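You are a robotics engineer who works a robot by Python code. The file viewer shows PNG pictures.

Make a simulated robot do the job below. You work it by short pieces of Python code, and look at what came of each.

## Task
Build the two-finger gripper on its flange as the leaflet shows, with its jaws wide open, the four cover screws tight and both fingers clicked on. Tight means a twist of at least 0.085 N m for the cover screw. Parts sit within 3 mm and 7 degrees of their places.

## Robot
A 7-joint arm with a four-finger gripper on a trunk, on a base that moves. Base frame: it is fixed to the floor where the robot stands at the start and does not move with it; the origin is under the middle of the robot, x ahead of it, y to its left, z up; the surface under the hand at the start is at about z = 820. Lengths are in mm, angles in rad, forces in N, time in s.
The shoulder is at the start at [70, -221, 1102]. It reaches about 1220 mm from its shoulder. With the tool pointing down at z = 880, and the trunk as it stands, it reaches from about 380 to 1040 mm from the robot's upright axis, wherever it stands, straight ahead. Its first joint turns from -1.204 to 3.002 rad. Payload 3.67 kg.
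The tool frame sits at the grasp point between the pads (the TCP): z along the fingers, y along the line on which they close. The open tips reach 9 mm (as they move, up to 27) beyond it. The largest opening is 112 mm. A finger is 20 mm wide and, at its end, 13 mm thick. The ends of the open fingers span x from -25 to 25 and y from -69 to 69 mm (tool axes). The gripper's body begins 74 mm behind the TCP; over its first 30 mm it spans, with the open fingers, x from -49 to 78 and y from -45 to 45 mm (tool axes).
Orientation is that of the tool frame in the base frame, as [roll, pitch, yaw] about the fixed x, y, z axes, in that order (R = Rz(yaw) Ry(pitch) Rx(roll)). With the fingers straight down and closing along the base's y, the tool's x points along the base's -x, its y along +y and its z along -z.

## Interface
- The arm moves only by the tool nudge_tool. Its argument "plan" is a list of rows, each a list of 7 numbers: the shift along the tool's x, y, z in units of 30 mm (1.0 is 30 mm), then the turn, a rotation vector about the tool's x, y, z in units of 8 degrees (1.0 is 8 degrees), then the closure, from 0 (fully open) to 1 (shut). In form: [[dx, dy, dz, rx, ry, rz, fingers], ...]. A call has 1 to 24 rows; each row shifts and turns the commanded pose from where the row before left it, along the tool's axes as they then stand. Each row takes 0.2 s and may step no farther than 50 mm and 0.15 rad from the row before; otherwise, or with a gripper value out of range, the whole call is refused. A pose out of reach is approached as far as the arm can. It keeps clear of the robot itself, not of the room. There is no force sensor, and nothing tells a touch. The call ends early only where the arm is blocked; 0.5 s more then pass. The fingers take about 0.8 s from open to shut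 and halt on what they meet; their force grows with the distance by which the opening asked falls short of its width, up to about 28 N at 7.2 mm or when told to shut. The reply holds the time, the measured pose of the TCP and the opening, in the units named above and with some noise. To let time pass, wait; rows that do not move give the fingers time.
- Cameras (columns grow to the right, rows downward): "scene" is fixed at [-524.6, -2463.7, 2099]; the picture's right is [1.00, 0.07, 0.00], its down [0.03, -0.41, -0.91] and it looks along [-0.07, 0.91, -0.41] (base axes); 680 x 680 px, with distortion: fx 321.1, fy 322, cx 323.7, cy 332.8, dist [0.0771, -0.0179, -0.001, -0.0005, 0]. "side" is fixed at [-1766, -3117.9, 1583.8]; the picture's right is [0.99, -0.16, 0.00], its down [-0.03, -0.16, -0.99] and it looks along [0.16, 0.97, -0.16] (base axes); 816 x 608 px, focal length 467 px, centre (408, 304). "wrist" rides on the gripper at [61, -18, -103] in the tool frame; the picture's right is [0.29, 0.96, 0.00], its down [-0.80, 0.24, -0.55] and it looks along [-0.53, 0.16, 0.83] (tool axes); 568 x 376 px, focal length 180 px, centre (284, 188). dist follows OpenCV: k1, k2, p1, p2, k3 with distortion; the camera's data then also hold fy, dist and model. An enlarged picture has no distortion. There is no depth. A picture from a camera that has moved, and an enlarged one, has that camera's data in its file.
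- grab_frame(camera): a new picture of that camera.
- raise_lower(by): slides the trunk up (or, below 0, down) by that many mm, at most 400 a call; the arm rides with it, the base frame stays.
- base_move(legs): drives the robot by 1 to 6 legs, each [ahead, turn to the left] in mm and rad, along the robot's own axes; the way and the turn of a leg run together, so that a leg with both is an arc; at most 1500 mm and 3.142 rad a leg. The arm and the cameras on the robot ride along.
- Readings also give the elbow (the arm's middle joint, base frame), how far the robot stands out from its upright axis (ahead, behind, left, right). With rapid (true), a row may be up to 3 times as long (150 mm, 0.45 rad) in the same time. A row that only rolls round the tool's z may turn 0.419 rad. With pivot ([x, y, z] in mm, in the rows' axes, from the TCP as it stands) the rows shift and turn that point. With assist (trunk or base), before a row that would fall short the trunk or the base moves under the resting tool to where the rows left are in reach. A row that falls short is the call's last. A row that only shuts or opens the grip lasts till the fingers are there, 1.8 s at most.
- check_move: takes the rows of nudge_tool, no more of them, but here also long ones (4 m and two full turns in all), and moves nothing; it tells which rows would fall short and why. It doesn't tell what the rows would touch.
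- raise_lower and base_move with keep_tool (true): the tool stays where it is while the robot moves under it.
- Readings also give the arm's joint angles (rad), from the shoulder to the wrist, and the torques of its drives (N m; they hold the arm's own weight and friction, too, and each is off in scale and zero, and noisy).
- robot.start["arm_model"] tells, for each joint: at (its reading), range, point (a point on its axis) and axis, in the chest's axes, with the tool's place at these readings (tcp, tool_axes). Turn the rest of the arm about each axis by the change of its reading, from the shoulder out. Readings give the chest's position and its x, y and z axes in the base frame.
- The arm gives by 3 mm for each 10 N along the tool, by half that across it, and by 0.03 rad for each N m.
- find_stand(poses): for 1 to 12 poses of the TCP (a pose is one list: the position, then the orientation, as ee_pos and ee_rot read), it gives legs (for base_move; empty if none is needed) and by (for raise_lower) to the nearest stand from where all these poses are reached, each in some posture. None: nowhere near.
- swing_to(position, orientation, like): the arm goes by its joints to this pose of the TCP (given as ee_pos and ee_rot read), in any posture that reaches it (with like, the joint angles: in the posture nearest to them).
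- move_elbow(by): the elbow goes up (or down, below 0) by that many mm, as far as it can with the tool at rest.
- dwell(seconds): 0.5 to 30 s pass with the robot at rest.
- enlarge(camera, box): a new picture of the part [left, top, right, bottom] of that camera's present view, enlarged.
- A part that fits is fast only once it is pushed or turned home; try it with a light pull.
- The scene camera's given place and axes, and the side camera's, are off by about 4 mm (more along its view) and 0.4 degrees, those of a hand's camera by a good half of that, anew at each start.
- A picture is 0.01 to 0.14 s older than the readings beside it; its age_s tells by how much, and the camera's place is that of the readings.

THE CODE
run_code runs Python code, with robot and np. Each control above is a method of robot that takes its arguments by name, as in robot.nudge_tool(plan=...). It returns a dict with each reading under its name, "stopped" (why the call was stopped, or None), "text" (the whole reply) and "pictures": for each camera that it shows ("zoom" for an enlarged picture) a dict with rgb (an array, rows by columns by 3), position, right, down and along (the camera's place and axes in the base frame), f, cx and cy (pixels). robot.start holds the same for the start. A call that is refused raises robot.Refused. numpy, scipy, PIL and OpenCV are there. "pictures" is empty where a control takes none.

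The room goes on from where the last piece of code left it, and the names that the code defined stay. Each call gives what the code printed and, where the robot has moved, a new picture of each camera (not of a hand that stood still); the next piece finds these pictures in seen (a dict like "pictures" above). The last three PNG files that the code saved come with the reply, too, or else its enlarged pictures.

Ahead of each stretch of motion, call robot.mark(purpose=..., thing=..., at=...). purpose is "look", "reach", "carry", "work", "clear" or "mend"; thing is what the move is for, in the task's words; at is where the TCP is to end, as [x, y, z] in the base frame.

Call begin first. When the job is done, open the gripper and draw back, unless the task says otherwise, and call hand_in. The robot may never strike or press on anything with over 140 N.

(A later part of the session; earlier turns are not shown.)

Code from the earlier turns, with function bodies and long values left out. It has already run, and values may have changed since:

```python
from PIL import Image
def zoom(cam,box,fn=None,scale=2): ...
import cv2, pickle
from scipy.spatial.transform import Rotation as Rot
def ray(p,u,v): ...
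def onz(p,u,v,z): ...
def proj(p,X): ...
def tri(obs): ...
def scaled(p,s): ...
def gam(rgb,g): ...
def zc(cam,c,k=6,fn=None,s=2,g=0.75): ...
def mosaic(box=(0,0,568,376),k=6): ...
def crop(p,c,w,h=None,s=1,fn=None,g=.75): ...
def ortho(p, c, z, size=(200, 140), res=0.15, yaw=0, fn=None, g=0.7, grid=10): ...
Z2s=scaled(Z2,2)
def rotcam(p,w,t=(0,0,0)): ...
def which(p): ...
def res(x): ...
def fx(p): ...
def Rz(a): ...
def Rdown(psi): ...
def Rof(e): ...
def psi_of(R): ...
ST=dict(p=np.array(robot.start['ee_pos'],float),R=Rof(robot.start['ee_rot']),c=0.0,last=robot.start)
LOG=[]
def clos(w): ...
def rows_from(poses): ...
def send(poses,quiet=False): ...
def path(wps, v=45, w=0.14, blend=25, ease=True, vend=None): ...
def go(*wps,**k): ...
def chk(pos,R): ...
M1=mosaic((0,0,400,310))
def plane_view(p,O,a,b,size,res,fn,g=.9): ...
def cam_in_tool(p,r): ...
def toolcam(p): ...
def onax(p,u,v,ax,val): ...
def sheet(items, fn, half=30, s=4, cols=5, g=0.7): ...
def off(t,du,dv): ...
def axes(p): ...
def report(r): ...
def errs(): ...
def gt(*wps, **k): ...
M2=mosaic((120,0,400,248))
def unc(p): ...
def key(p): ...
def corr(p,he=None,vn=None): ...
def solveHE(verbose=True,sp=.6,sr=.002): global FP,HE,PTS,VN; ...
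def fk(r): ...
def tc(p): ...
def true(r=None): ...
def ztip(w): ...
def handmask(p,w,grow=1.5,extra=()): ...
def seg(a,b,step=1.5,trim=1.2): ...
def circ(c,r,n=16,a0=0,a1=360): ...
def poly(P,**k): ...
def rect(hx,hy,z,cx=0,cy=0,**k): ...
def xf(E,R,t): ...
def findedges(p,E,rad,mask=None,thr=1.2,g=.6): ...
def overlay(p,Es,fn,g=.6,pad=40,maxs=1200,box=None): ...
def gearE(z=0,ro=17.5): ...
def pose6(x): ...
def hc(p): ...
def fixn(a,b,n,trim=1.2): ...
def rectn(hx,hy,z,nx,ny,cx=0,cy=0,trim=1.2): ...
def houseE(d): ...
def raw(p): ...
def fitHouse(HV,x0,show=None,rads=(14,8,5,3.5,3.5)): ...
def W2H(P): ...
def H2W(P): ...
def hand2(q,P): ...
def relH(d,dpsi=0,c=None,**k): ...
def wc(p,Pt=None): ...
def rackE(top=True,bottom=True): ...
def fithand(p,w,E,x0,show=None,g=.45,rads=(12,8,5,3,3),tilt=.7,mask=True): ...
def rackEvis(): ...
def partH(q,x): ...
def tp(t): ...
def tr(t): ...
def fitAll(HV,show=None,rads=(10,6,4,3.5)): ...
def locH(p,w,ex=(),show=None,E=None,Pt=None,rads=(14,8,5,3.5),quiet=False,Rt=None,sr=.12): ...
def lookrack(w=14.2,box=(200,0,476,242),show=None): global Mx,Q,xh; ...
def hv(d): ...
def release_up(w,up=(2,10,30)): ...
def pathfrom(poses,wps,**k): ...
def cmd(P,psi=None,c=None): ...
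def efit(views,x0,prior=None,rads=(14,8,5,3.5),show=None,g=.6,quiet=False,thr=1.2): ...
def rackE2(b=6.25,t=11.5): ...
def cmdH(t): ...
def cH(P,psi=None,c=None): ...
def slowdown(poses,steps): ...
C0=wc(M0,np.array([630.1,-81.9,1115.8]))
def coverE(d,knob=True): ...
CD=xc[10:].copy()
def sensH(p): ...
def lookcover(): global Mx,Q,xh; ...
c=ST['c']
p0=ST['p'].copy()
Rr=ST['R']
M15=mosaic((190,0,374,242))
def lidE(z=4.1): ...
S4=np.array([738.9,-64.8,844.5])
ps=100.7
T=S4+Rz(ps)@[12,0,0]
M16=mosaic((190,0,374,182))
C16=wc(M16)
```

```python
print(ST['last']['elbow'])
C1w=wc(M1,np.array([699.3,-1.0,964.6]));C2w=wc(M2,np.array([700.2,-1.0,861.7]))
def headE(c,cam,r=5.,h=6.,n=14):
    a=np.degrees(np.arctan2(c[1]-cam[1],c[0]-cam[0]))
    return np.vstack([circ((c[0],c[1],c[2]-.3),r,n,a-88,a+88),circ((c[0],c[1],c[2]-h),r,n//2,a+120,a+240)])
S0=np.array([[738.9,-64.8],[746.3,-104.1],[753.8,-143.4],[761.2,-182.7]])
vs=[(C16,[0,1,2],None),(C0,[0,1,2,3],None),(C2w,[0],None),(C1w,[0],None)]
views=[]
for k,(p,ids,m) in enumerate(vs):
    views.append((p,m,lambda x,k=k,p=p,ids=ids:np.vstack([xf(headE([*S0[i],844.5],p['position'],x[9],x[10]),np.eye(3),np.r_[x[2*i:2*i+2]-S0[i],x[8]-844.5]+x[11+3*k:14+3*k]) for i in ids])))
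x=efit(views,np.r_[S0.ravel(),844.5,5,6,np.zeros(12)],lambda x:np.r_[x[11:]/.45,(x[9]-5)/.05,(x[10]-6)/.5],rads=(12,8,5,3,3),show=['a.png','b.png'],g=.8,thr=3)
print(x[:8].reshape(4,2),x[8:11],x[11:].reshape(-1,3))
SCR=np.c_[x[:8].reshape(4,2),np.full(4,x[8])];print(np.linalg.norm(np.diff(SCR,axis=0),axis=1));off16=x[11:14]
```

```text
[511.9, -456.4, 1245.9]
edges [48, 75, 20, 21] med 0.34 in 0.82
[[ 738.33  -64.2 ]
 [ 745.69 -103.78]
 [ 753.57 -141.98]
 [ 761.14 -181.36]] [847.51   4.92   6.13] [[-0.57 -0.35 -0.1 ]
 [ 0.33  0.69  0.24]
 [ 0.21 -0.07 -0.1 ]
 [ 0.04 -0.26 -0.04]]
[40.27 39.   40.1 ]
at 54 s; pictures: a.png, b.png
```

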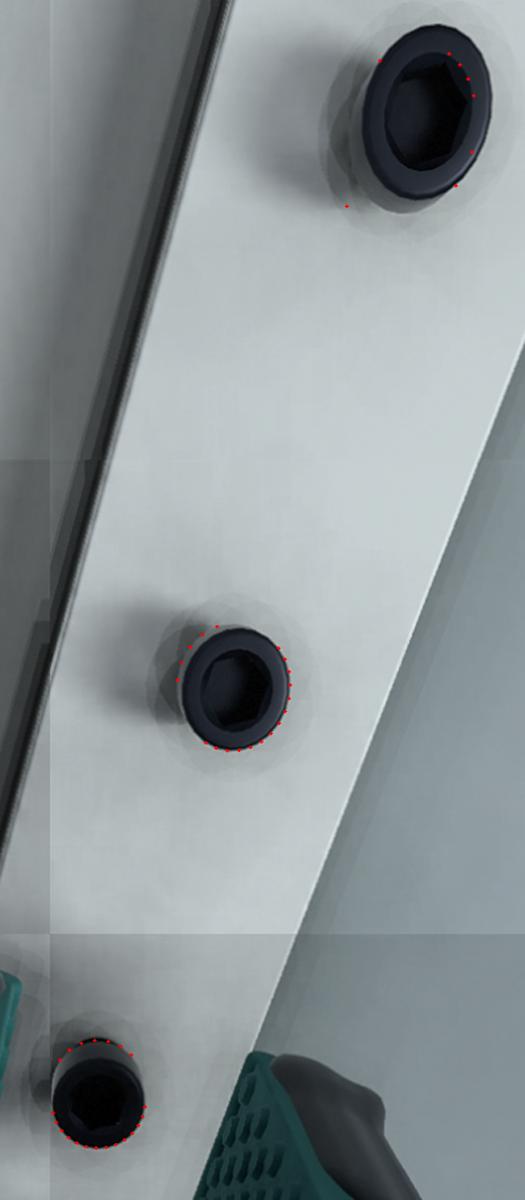

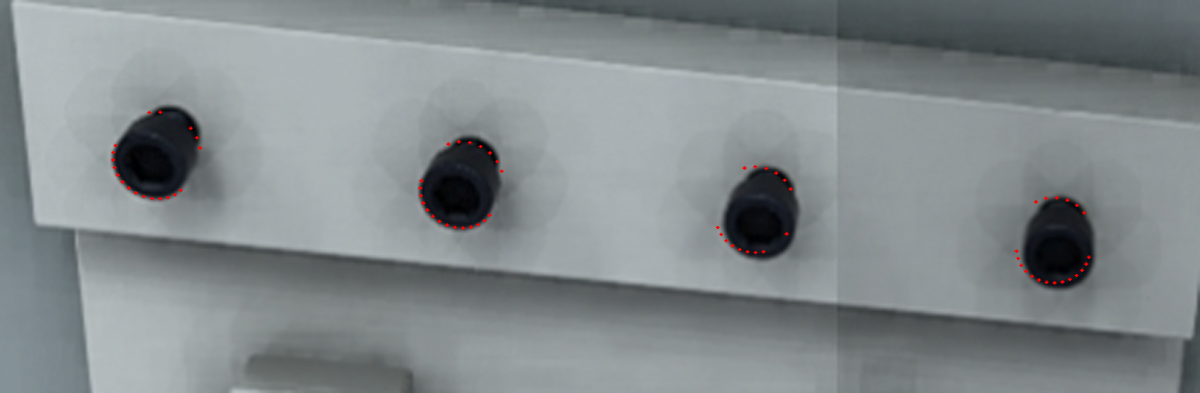

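```python
Zw=wc(Z2s,np.array([630.1,-81.9,1115.8]))
a=[(590,850),(694,534),(839,96)];b=[(684,268),(517,251.5),(348,234.5),(177,217)]
for i in range(3):print(tri([(C16,*a[i]),(Zw,*b[i])]))
for z in(843,845,847):
    P=np.array([onz(C16,*u,z) for u in a]);print(z,P[:,:2].ravel(),np.linalg.norm(np.diff(P,axis=0),axis=1))
    P=np.array([onz(Zw,*u,z) for u in b]);print(z,P[:,:2].ravel(),np.linalg.norm(np.diff(P,axis=0),axis=1))
o=ortho(C16,(746,-104),845,(100,24),0.075,np.radians(10.7),'a.png',grid=5,g=.5)
```

```text
(array([737.83, -63.7 , 847.14]), [0.713290550999377, 0.7132905509992546])
(array([ 745.31, -103.22,  847.49]), [1.051675153896705, 1.0516751538967257])
(array([ 752.53, -142.29,  848.67]), [1.1848989733117812, 1.1848989733117756])
843 [ 736.87  -63.19  744.64 -104.16  752.27 -144.87] [41.7  41.43]
843 [ 739.96  -62.61  747.47 -102.2   754.91 -141.77  762.26 -181.31] [40.29 40.27 40.22]
845 [ 737.25  -63.78  744.92 -104.21  752.45 -144.38] [41.15 40.88]
845 [ 739.06  -62.81  746.54 -102.18  753.93 -141.55  761.24 -180.88] [40.08 40.05 40.01]
847 [ 737.63  -64.37  745.19 -104.26  752.62 -143.89] [40.6  40.33]
847 [ 738.17  -63.01  745.6  -102.17  752.96 -141.32  760.23 -180.45] [39.86 39.84 39.79]
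at 54 s; pictures: a.png
```

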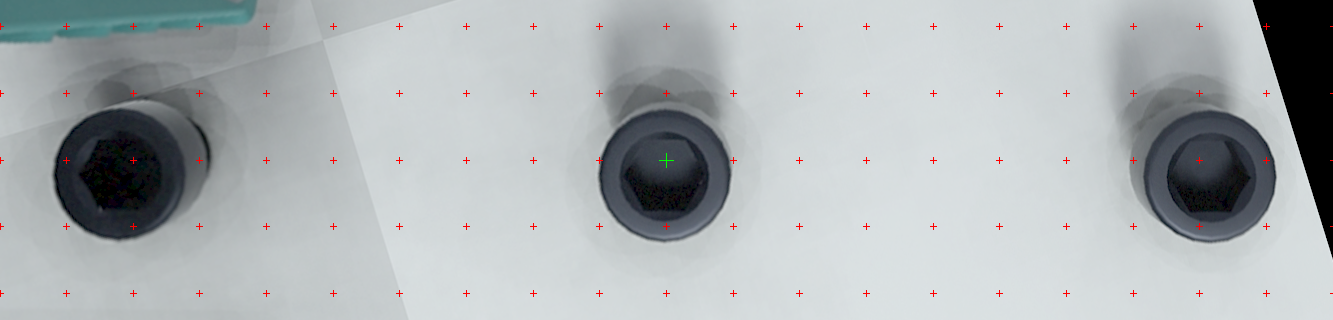

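```python
SCR=np.array([onz(C16,*u,848) for u in a]);SCR=np.vstack([SCR,2*SCR[2]-SCR[1]]);print(SCR)
GX=12.
P,Rm=true();T=SCR[0]+Rz(psi_of(Rm))@[GX,0,21.1]
d=T-P+[0,-.3,-.6]
poses=path([(ST['p']+d,None,clos(19))],v=9)
poses+=[(poses[-1][0],poses[-1][1],1.0)]
r=send(poses)
Z=zc('wrist',(290,140),6,'a.png',g=.5)
```

```text
[[ 737.82  -64.67  848.  ]
 [ 745.33 -104.28  848.  ]
 [ 752.71 -143.65  848.  ]
 [ 760.1  -183.01  848.  ]]
t 55.9 TCP [736.56 -53.96 869.44] psi 101.07 tilt [-0.12  0.15] | true-cmd [ 2.68 -2.18 -0.56] rot [-0.12  0.15  0.17] | w 9.6 stop None 
   q [1.894, 0.531, 1.127, 1.777, -1.342, -1.257, -0.616] tau [44.23, -4.76, 11.07, -10.37, 0.03, -0.07, 0.22]
at 56 s; pictures: scene, wrist, side, a.png
```

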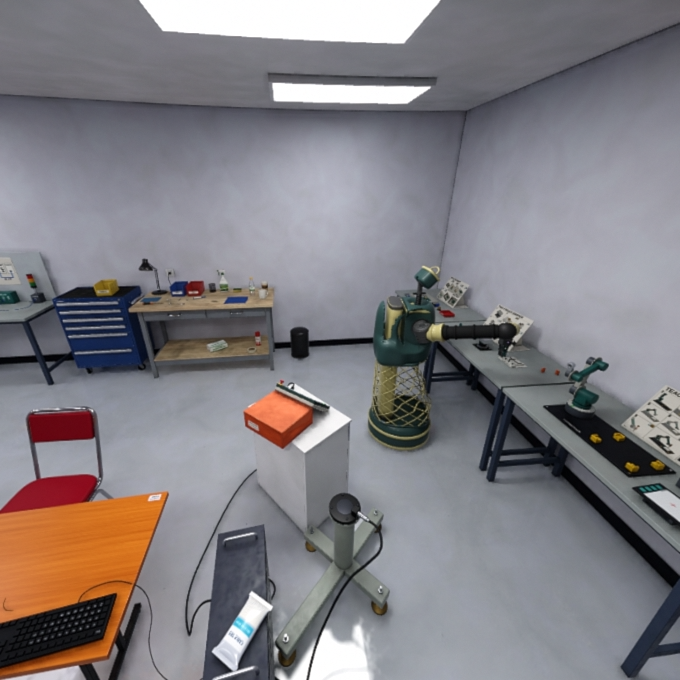

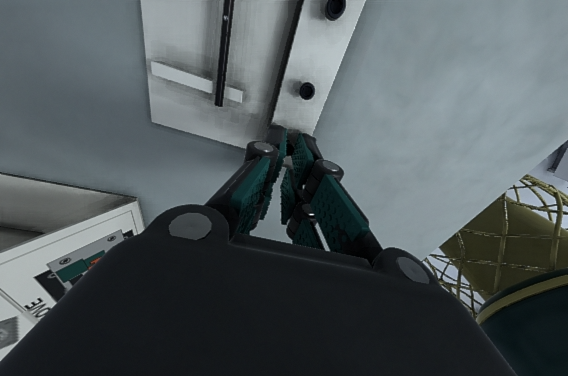

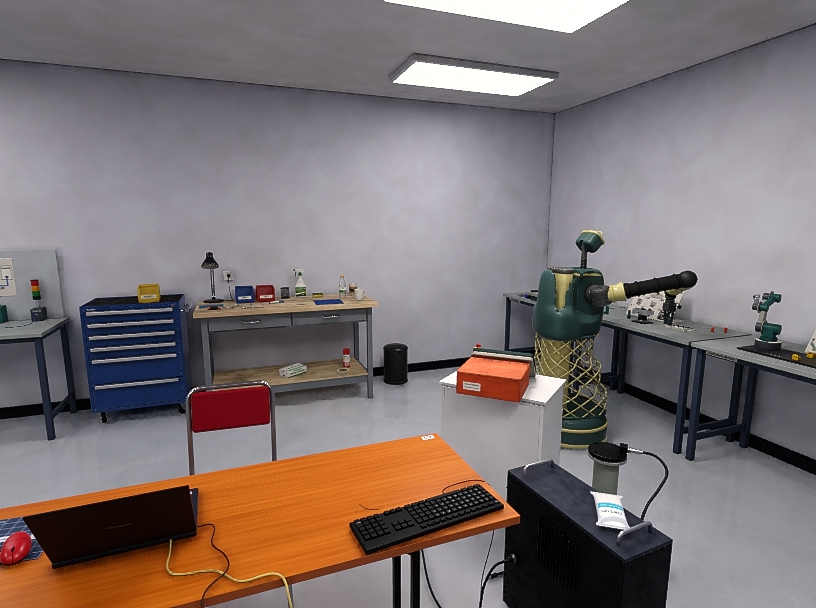

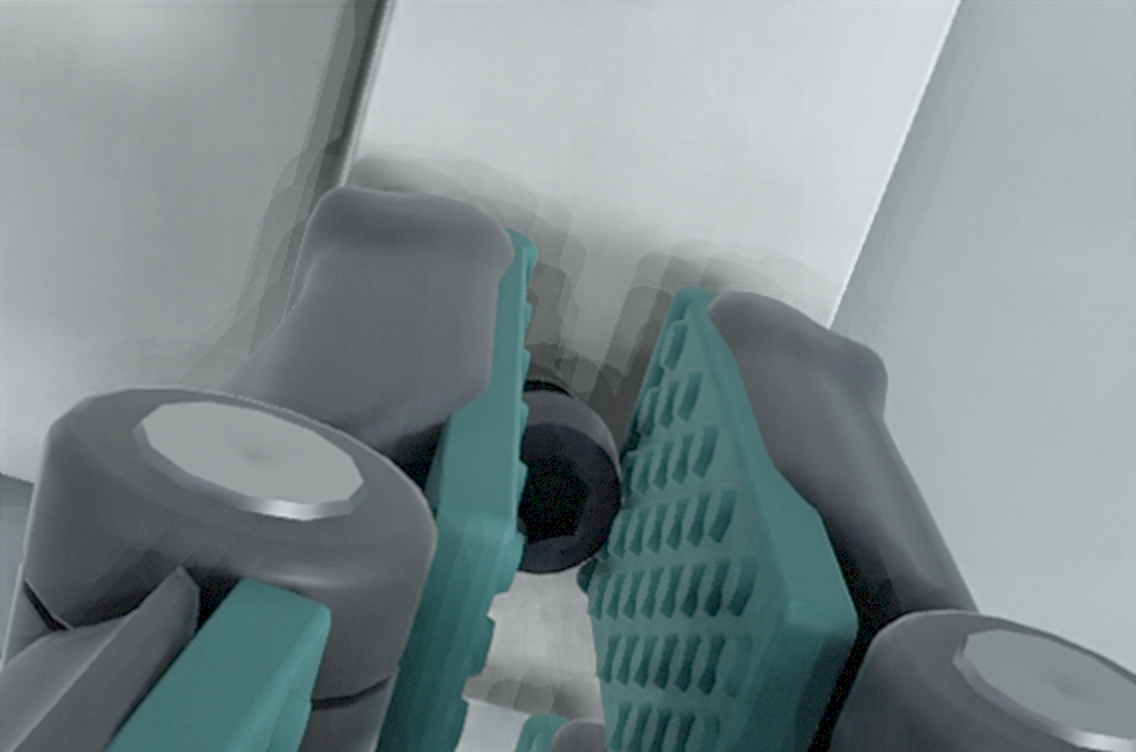

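```python
def screwE(x,cam,L=11.,r=4.85,rs=2.9,tip=True):
    # x: head-top centre (3), tilt about x and y in degrees
    R=Rot.from_rotvec(np.radians([x[3],x[4],0])).as_matrix();c=R.T@(cam-x[:3]);a=np.degrees(np.arctan2(-c[1],-c[0]))
    E=[circ((0,0,-.3),r,16,a-88,a+88),circ((0,0,-5.8),r,10,a+110,a+250)]
    if tip:E.append(circ((0,0,-6-L+.4),rs,10,a+110,a+250))
    return xf(np.vstack(E),R,x[:3])
def fitscrew(p,w,x0,show=None,tip=False,L=11.,zs=.3,rads=(16,10,6,4,4)):
    q=hc(p);m=handmask(p,w,0)
    x=efit([(q,m,lambda x:screwE(x,q['position'],L,tip=tip))],x0,lambda x:np.r_[(x[2]-x0[2])/zs,(x[1]-.3)/.3,x[3]/.5,x[4]/(3 if tip else .3)],rads=rads,show=[show] if show else None,g=.5,thr=1.)
    return x
xs=fitscrew(Z,9.6,np.array([-11,0.3,-21.3,0,0]),'b.png');print(xs)
HA=np.array([-24.05,-61.2,0]);psi=219
tH=HA+[0,0,26]-Rz(psi)@xs[:3]
EH=np.array([1.6,-1.3,-0.8])
robot.mark(purpose='carry',thing='cover screw',at=list(H2W(tH-[0,0,9])))
p=ST['p'].copy();Rr=ST['R']
poses=[(p+[0,0,z],Rr,1.0) for z in(2.5,8,18)]
poses=pathfrom(poses,[(p+[-10,15,90],Rz(25)@Rr),cH(tH+[0,0,30],psi-10),cH(tH+[0,0,9],psi)],blend=20)
r=send(slowdown(poses,[4,3,2]))
M17=mosaic((190,0,374,182))
Image.fromarray(gam(M17['rgb'],.55)).save('a.png')
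zc('side',(645,310),12,'c.png',1.3)
```

```text
edges [6] med 0.17 in 1.0
[-11.23   0.33 -21.29  -0.     0.  ]
t 61.6 TCP [641.04  61.7  964.46] psi -130.22 tilt [0.12 0.07] | true-cmd [ 2.22 -1.05 -0.85] rot [ 0.12  0.07 -0.12] | w 9.6 stop None 
   q [1.862, 0.431, 1.405, 1.897, -1.332, -1.447, -2.581] tau [42.16, -2.58, 11.31, -10.14, -0.14, 0.09, 0.3]
at 62 s; pictures: scene, wrist, side, b.png, a.png, c.png
```

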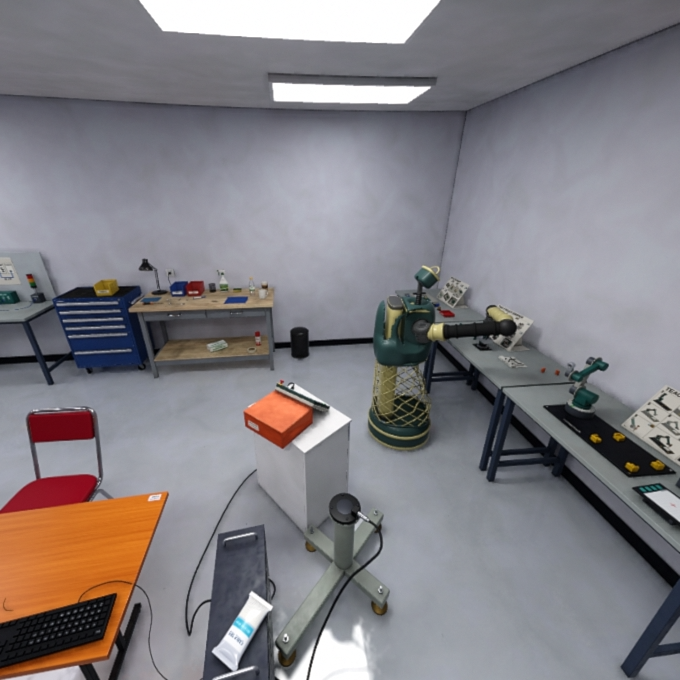

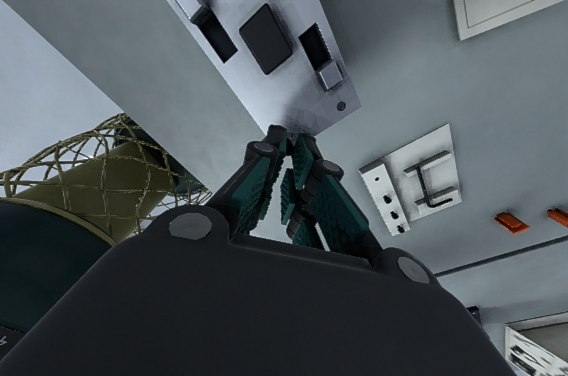

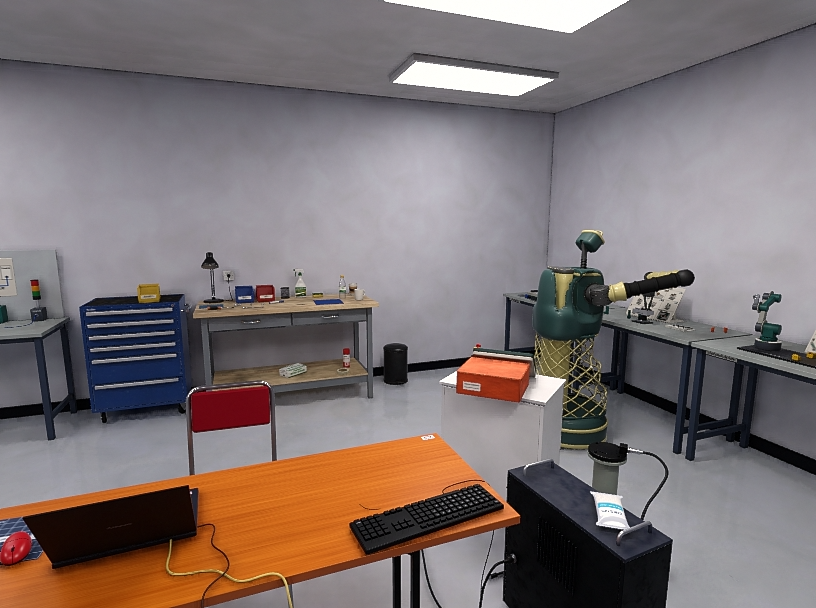

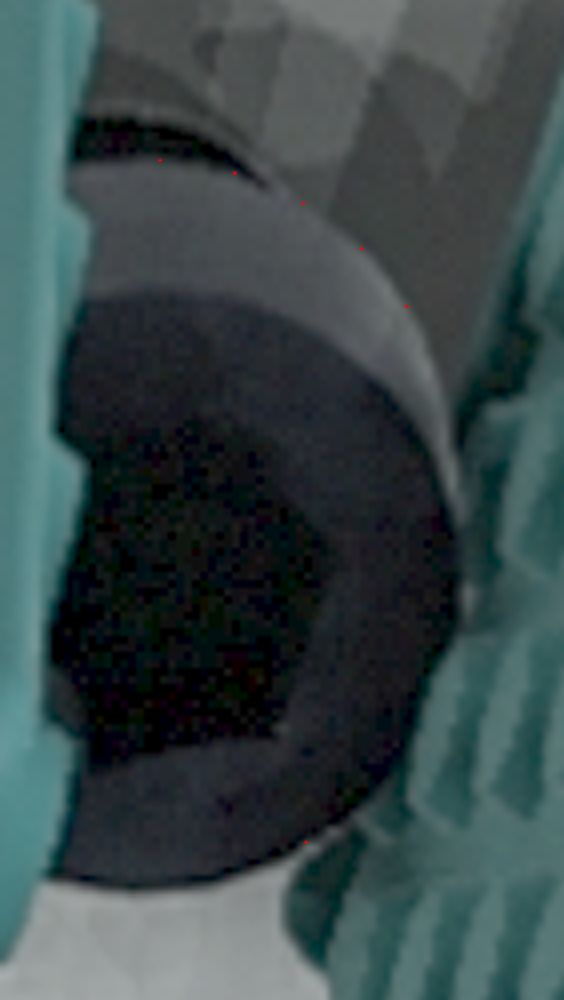

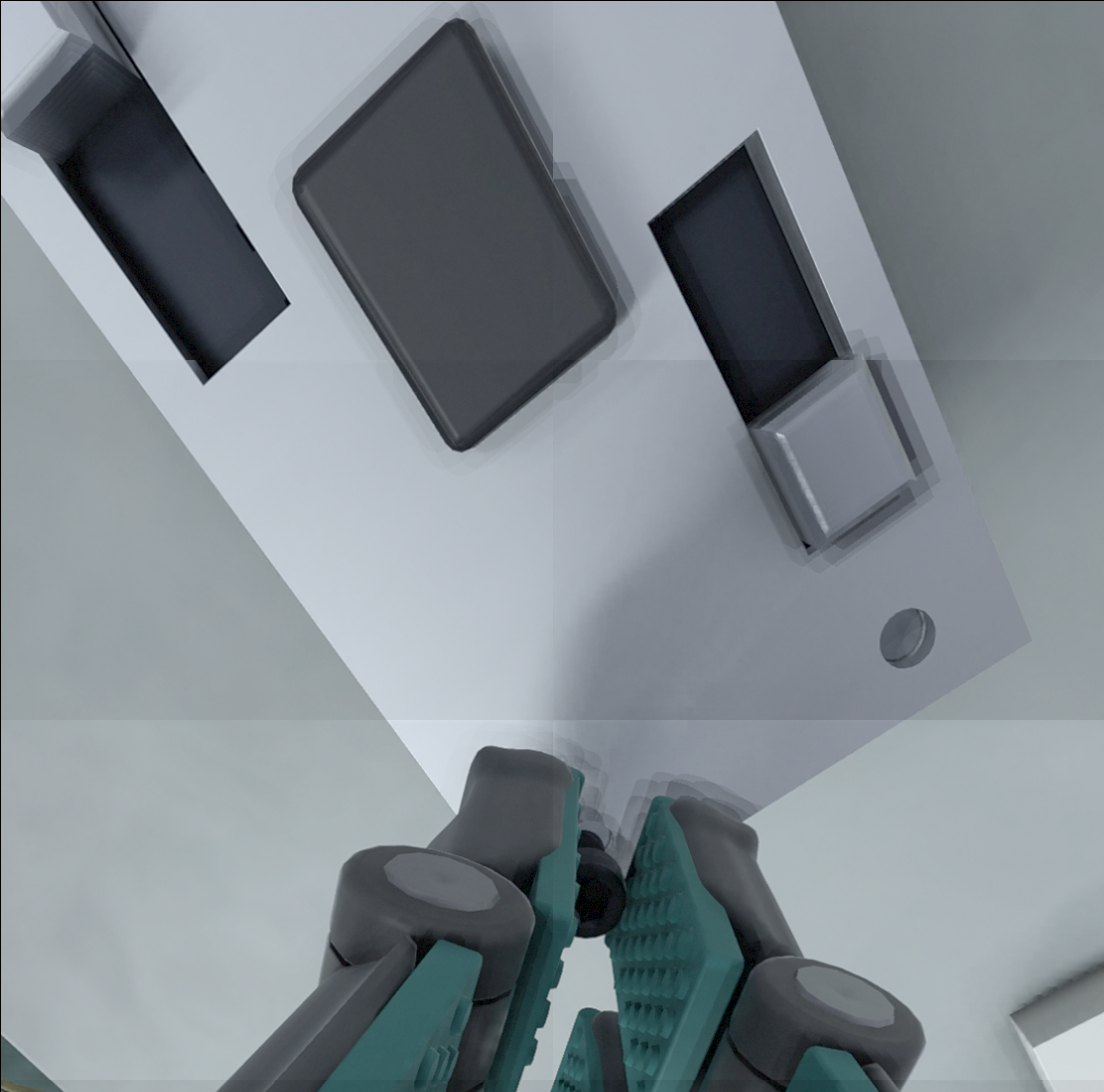

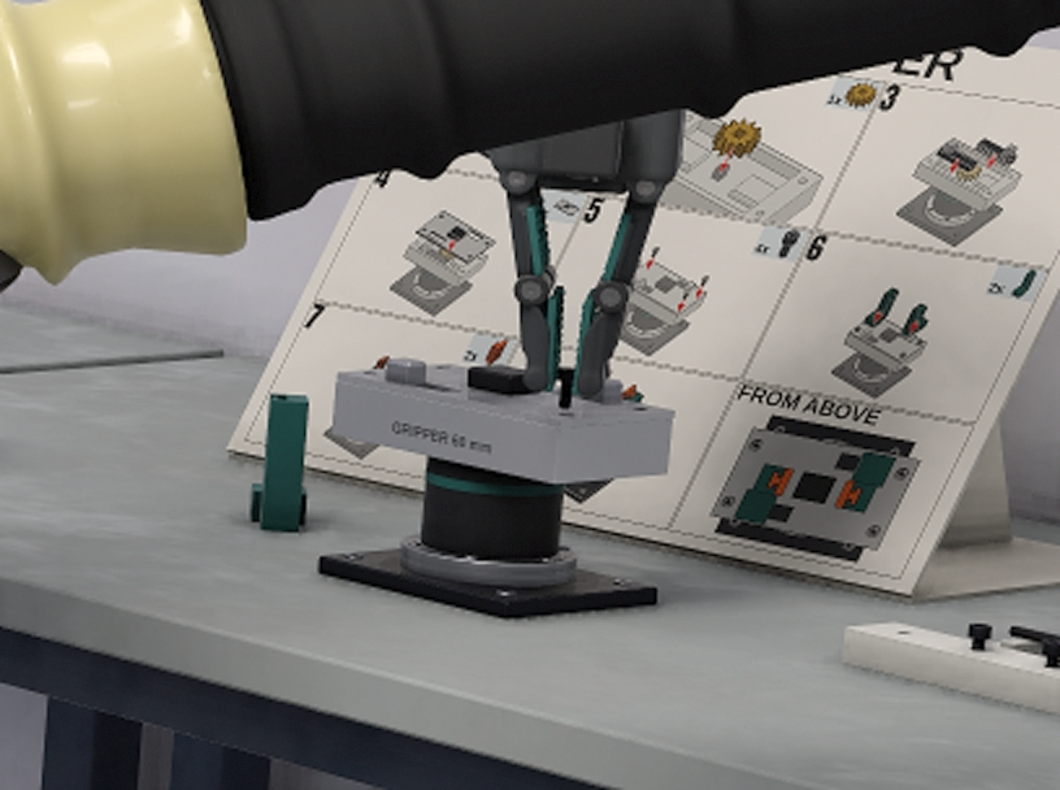

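```python
def greenmask(p,d=3):
    im=cv2.GaussianBlur(p['rgb'].astype(np.float32),(0,0),1.2)
    m=((im[...,1]-im[...,0])>0.22*im[...,1]+3).astype(np.uint8)
    m=cv2.morphologyEx(m,cv2.MORPH_OPEN,np.ones((3,3),np.uint8))
    return cv2.dilate(m,np.ones((2*d+1,2*d+1),np.uint8))>0
def fitscrew(p,x0,show=None,tip=False,L=12.,zs=.3,rads=(10,6,4,4),freeL=False):
    q=hc(p);m=greenmask(p)
    x0=np.r_[x0[:5],L]
    x=efit([(q,m,lambda x:screwE(x,q['position'],x[5],tip=tip))],x0,lambda x:np.r_[(x[2]-x0[2])/zs,(x[1]-.3)/.3,x[3]/.5,x[4]/(3 if tip and not freeL else .3),(x[5]-L)/(5 if freeL else .01)],rads=rads,show=[show] if show else None,g=.5,thr=1.)
    return x
Q=locH(M17,9.6,[],'a.png',E=lidE())
xs=fitscrew(M17,xs,'b.png',True,freeL=True);print(xs)
def tipH(Q,xs): return hand2(Q,xs[:3]+Rot.from_rotvec(np.radians([xs[3],xs[4],0])).apply([0,0,-6-xs[5]]))
print('head',hand2(Q,xs[:3]),'tip',tipH(Q,xs))
Z=zc('side',(647,311),24,'c.png',1)
```

```text
edges [159] med 0.52 in 0.85
corr [-0.54  0.87  0.49  0.14  0.08  0.07] hand in housing [-33.24 -67.08  47.66] psi -140.85 tilt [0.26 0.13]
edges [12] med 0.34 in 1.0
[-11.18   0.28 -21.27  -0.07  -0.    12.53]
head [-24.43 -60.15  26.4 ] tip [-24.49 -60.04   7.87]
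at 62 s; pictures: a.png, b.png, c.png
```

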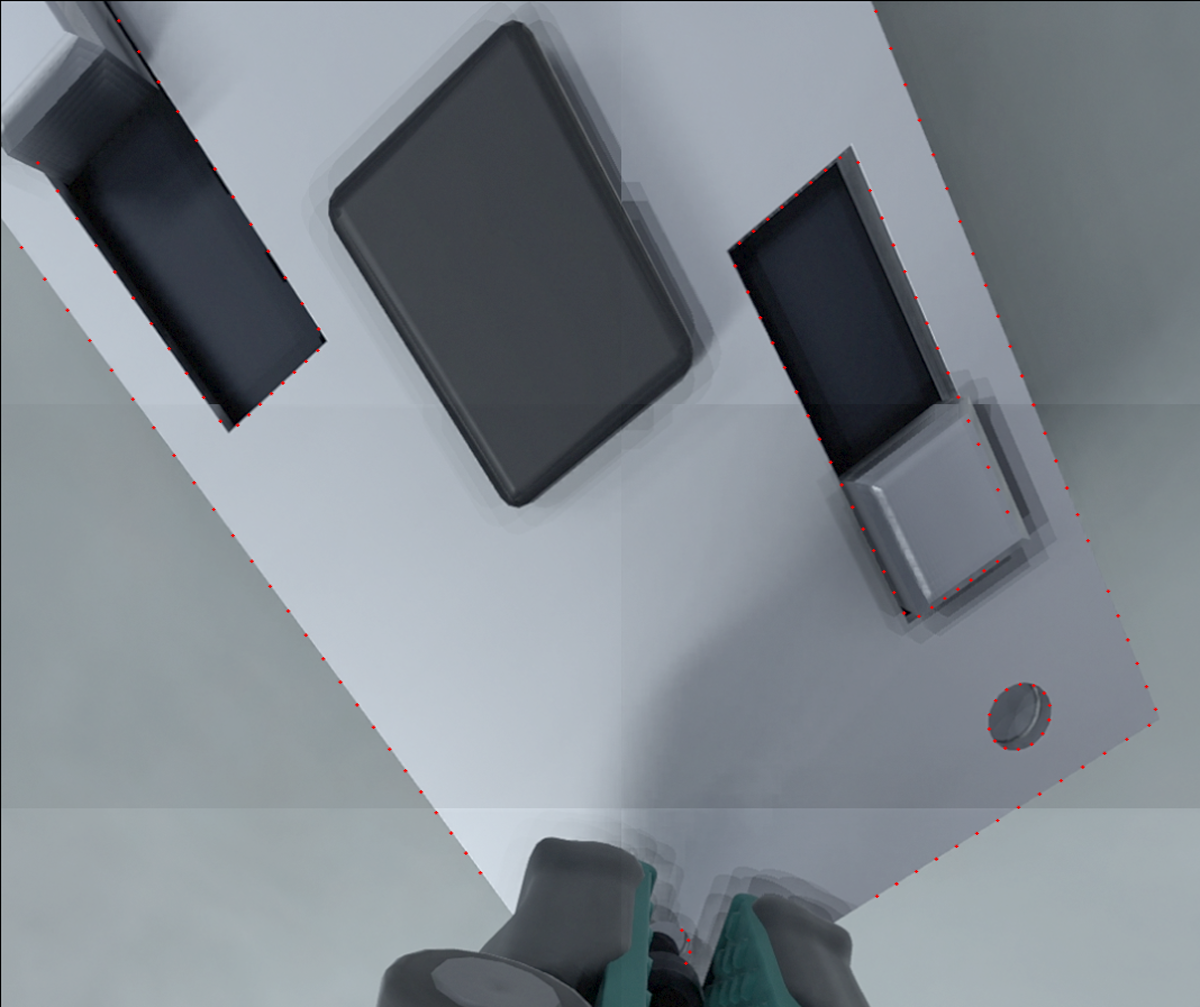

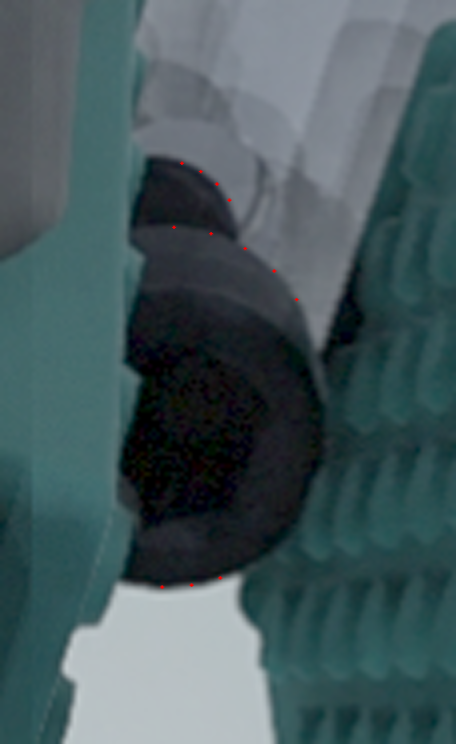

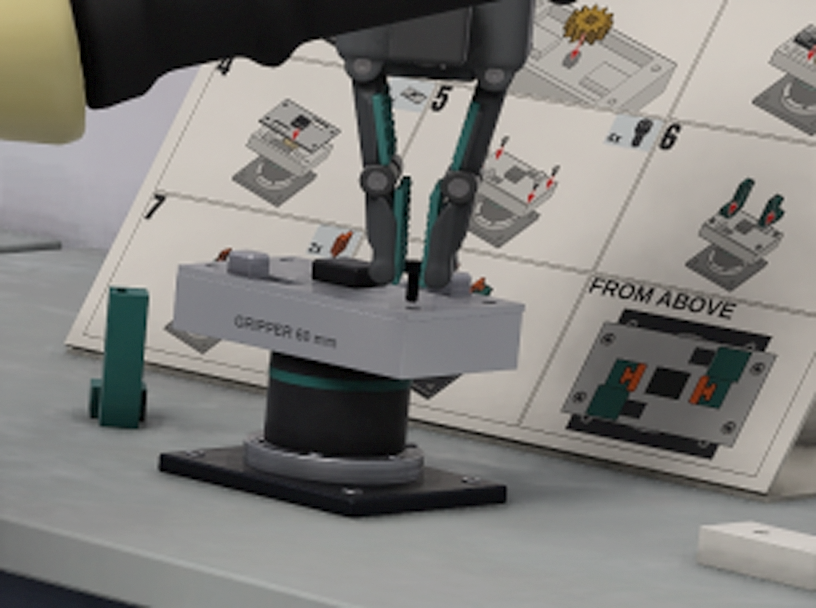

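```python
def lookscrew(w=9.6,tip=True,show='b.png',box=(190,0,374,182)):
    global Q,xs,Mx
    Mx=mosaic(box);Q=locH(Mx,w,[[(x,y,z) for x in(5,18) for y in(-6,6) for z in(20,42)]],E=lidE(),quiet=True)
    xs=fitscrew(Mx,xs,None,tip,L=12.3)
    print('hand',Q['Pt'],'psi %.1f'%psi_of(Q['Rt']),'screw in hand',xs,'head',hand2(Q,xs[:3]),'tip',tipH(Q,xs))
    if show:
        c=proj(hc(Mx),xs[:3]-[0,0,5]);crop(Mx,c,260,260,3.5,show,g=.45)
robot.mark(purpose='work',thing='cover screw',at=list(true()[0]-[0,0,20]))
p0=ST['p'].copy();Rr=ST['R']
r=send([(p0+hv((.3,-.55,-z)),Rr,1.0) for z in(1.2,2.6,4.2,6,8,10,11.5)])
lookscrew(tip=False)
```

```text
t 63.4 TCP [640.2   61.84 954.89] psi -130.21 tilt [0.05 0.1 ] | true-cmd [ 0.98 -0.42  1.07] rot [ 0.05  0.1  -0.11] | w 9.6 stop None 
   q [1.845, 0.431, 1.401, 1.902, -1.351, -1.442, -2.576] tau [42.02, -2.93, 11.13, -10.34, -0.03, 0.19, 0.16]
edges [8] med 0.46 in 1.0
hand [-33.36 -67.53  37.23] psi -140.9 screw in hand [-11.11   0.3  -21.25  -0.01   0.    12.3 ] head [-24.6  -60.7   15.98] tip [-24.63 -60.65  -2.32]
at 63 s; pictures: scene, wrist, side, b.png
```

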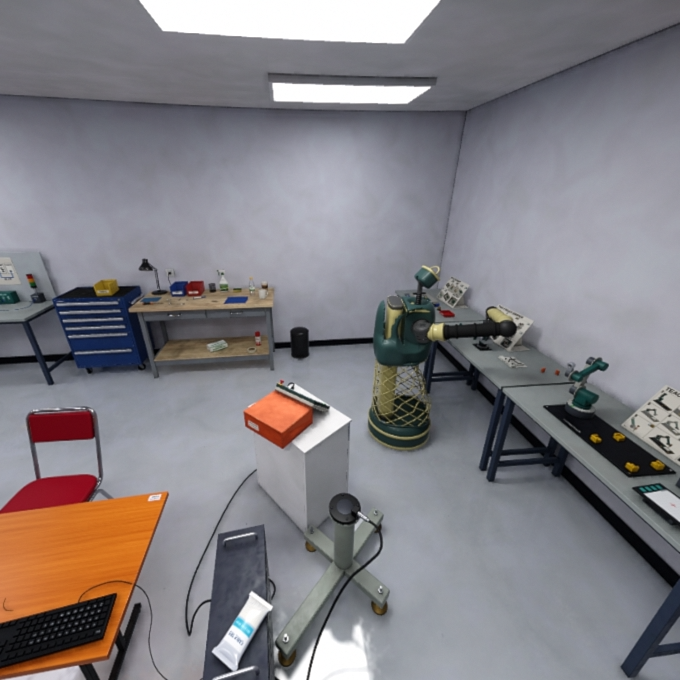

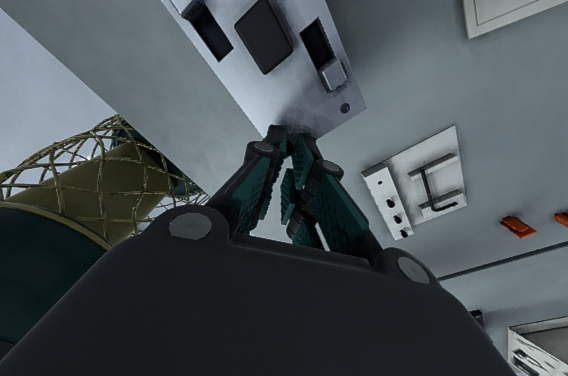

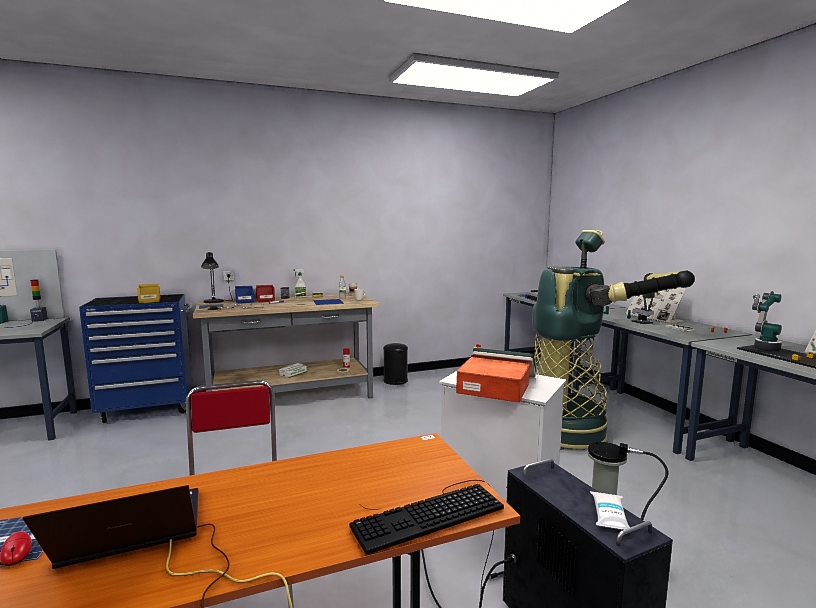

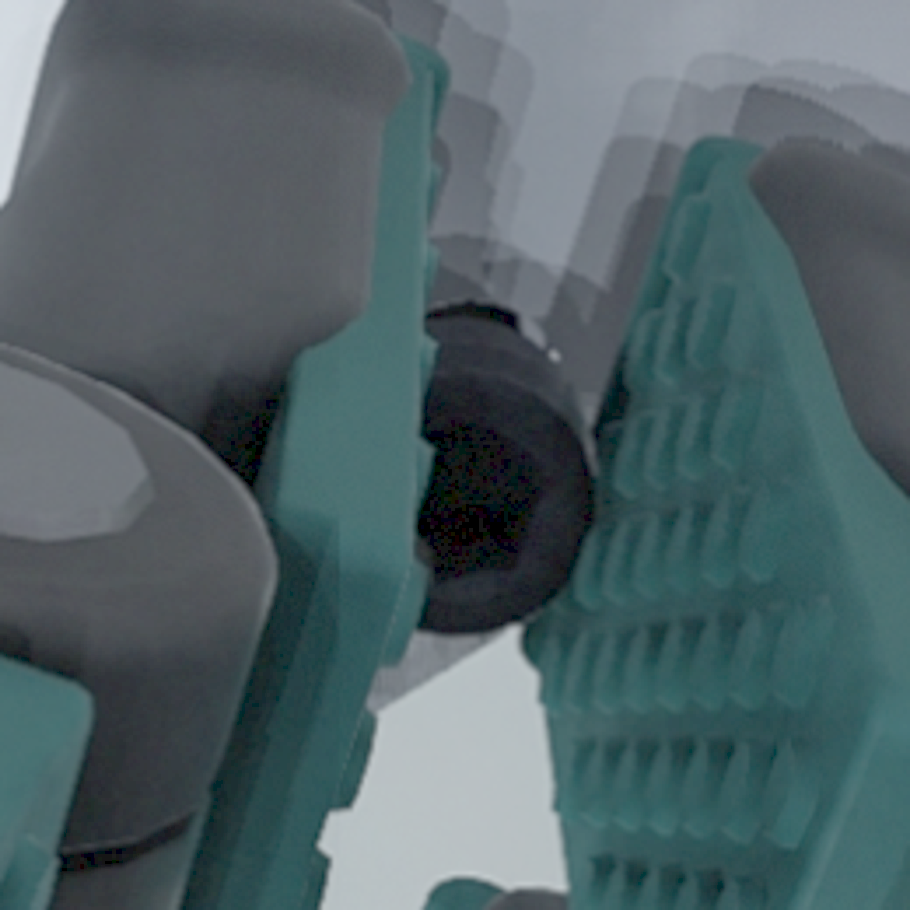

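```python
def spinrows(steps,piv):
    # steps: (clockwise degrees, mm down, closure); piv in tool axes
    p,R=ST['p'].copy(),ST['R'].copy();rows=[];piv=np.array(piv,float)
    for a,dz,c in steps:
        rows.append([0.,0.,dz/30,0.,0.,a/8,float(c)])
        P=p+R@piv+R@[0,0,dz];R=R@Rz(a);p=P-R@piv
    return rows,p,R
def spin(steps,piv,quiet=False):
    rows,p,R=spinrows(steps,piv)
    r=robot.nudge_tool(plan=rows,pivot=[float(x) for x in piv])
    ST['p'],ST['R'],ST['c'],ST['last']=p,R,steps[-1][2],r
    LOG.append(dict(p=p.copy(),R=R.copy(),c=ST['c'],r={k:v for k,v in r.items() if k!='pictures'}))
    if r['stopped']:print('STOPPED',r['text'])
    if not quiet:report(r)
    return r
def ramp(total,mx=20):
    n=2
    while True:
        sp=np.minimum(1,np.minimum((np.arange(n)+.8)/2.0,(n-np.arange(n)-.3)/2.0))
        if sp.sum()*mx>=abs(total):return sp/sp.sum()*total
        n+=1
piv=[-xs[0],xs[1],21]
st=[(0,1.0,1.0)]+[(a,a/300*1.0,1.0) for a in ramp(300)]
try: print(robot.check_move(plan=spinrows(st,piv)[0],pivot=[float(x) for x in piv])['text'])
except Exception as e: print('chk',e)
try:
    r=spin(st,piv)
    lookscrew(tip=False)
except robot.Refused as e: print('refused',e)
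```

```text
every row is in reach
refused row 3 steps farther than a row can; nothing moved
at 63 s; pictures: scene, wrist, side
```

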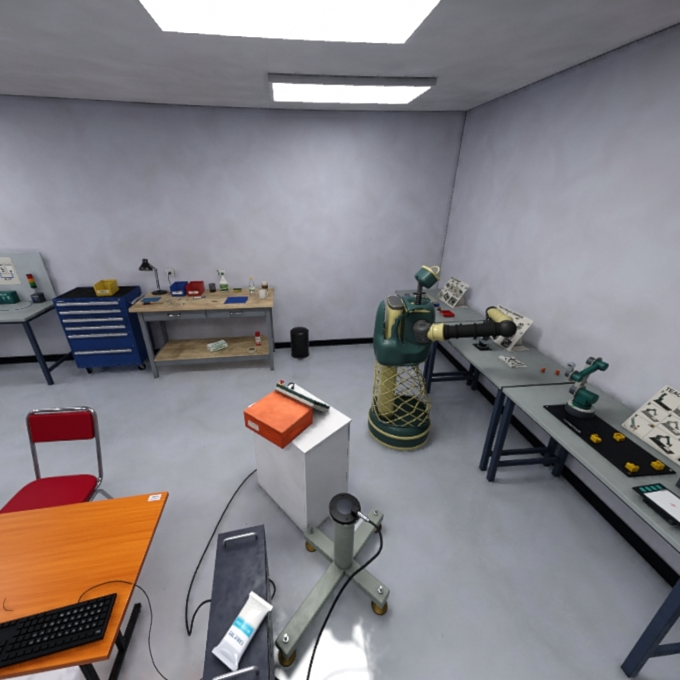

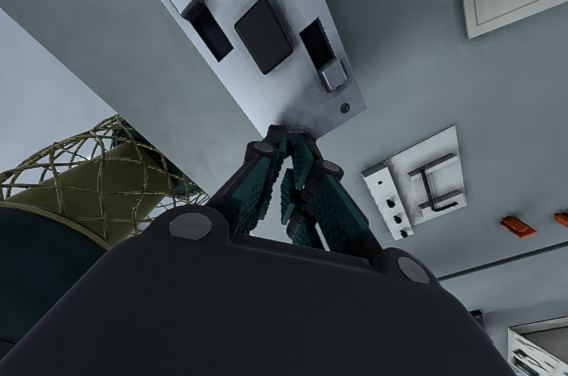

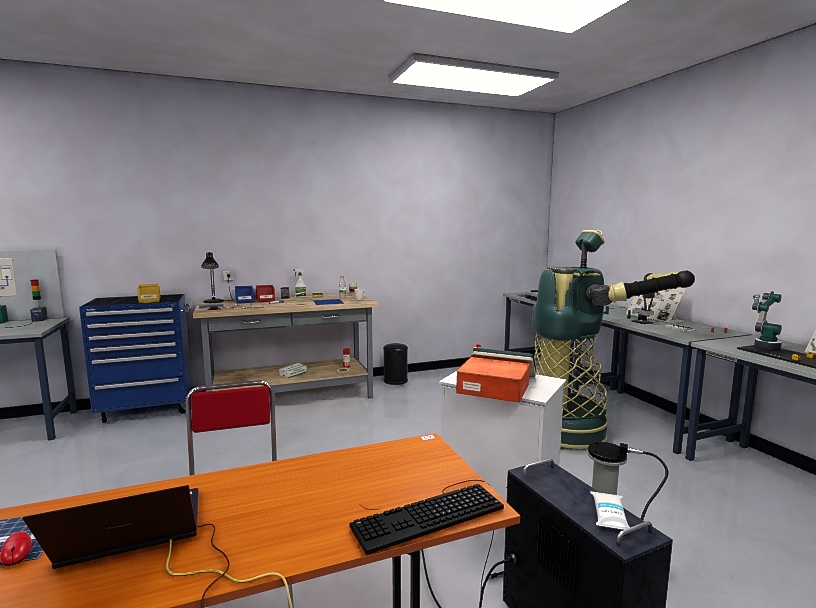

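```python
st=[(0,1.6,1.0)]+[(a,0,1.0) for a in ramp(300)]
try:
    r=spin(st,piv);ok=True
except robot.Refused as e:
    print('refused',e);ok=False
if not ok:
    st=[(a,(1.0/3 if k<3 else 0)+a/180*.6,1.0) for k,a in enumerate(ramp(180,8.5))];print(len(st))
    r=spin(st,piv)
lookscrew(tip=False)
```

```text
refused row 3 steps farther than a row can; nothing moved
23
t 68.2 TCP [655.93  79.11 952.35] psi 50.08 tilt [0.16 0.15] | true-cmd [1.93 0.24 0.13] rot [0.16 0.15 0.18] | w 9.6 stop None 
   q [2.08, 0.321, 1.119, 1.847, -1.15, -1.201, 0.459] tau [40.54, -0.85, 9.6, -13.0, -0.02, -0.23, 0.09]
edges [9] med 0.28 in 1.0
hand [-14.9  -53.96  35.05] psi 39.4 screw in hand [-11.15   0.27 -21.24  -0.01   0.    12.3 ] head [-23.74 -60.77  13.82] tip [-23.78 -60.72  -4.48]
at 68 s; pictures: scene, wrist, side, b.png
```

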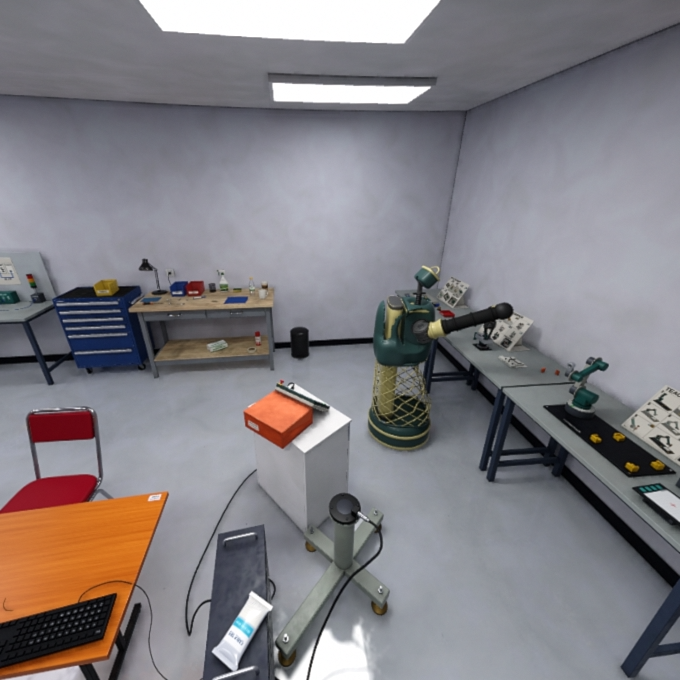

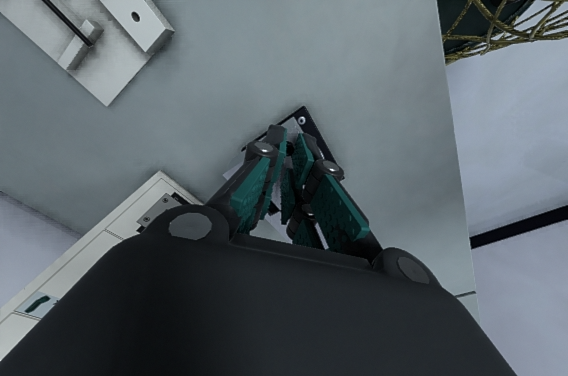

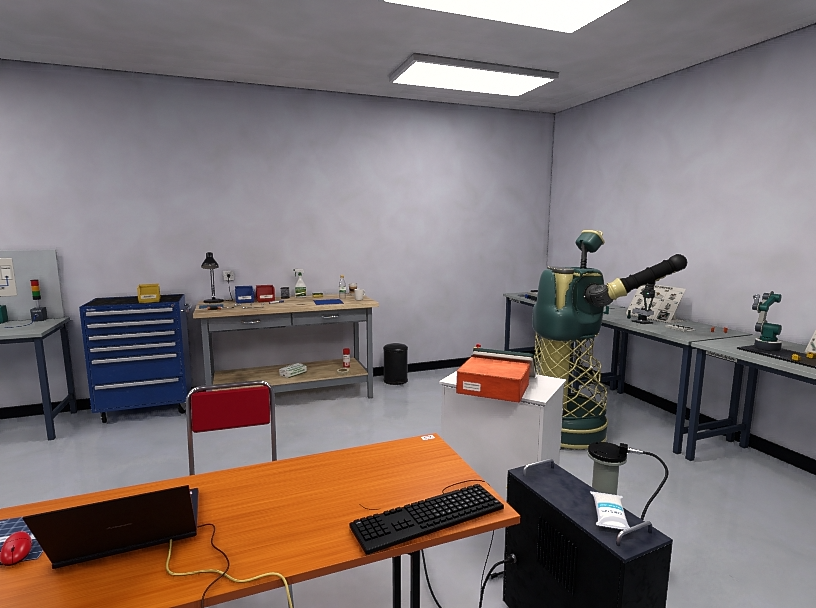

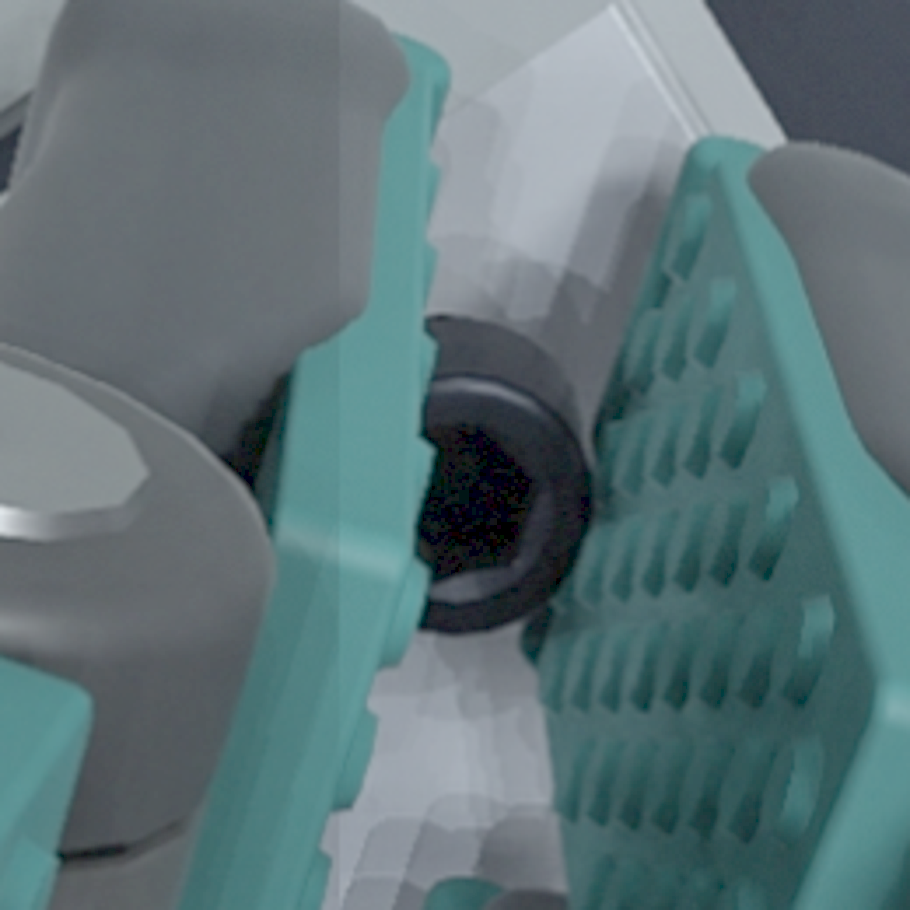

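```python
r=spin([(0,1.2,1.0),(0,1.2,1.0)],piv)
print('head z',W2H(true()[0])[2]+xs[2])
```

```text
t 68.8 TCP [655.86  79.13 952.45] psi 50.09 tilt [0.15 0.12] | true-cmd [1.86 0.26 2.64] rot [0.15 0.12 0.19] | w 9.6 stop None 
   q [2.08, 0.321, 1.119, 1.847, -1.15, -1.201, 0.459] tau [38.57, -2.43, 7.42, -13.06, -0.01, -0.23, 0.19]
head z 13.983615561908564
at 69 s; pictures: scene, wrist, side
```

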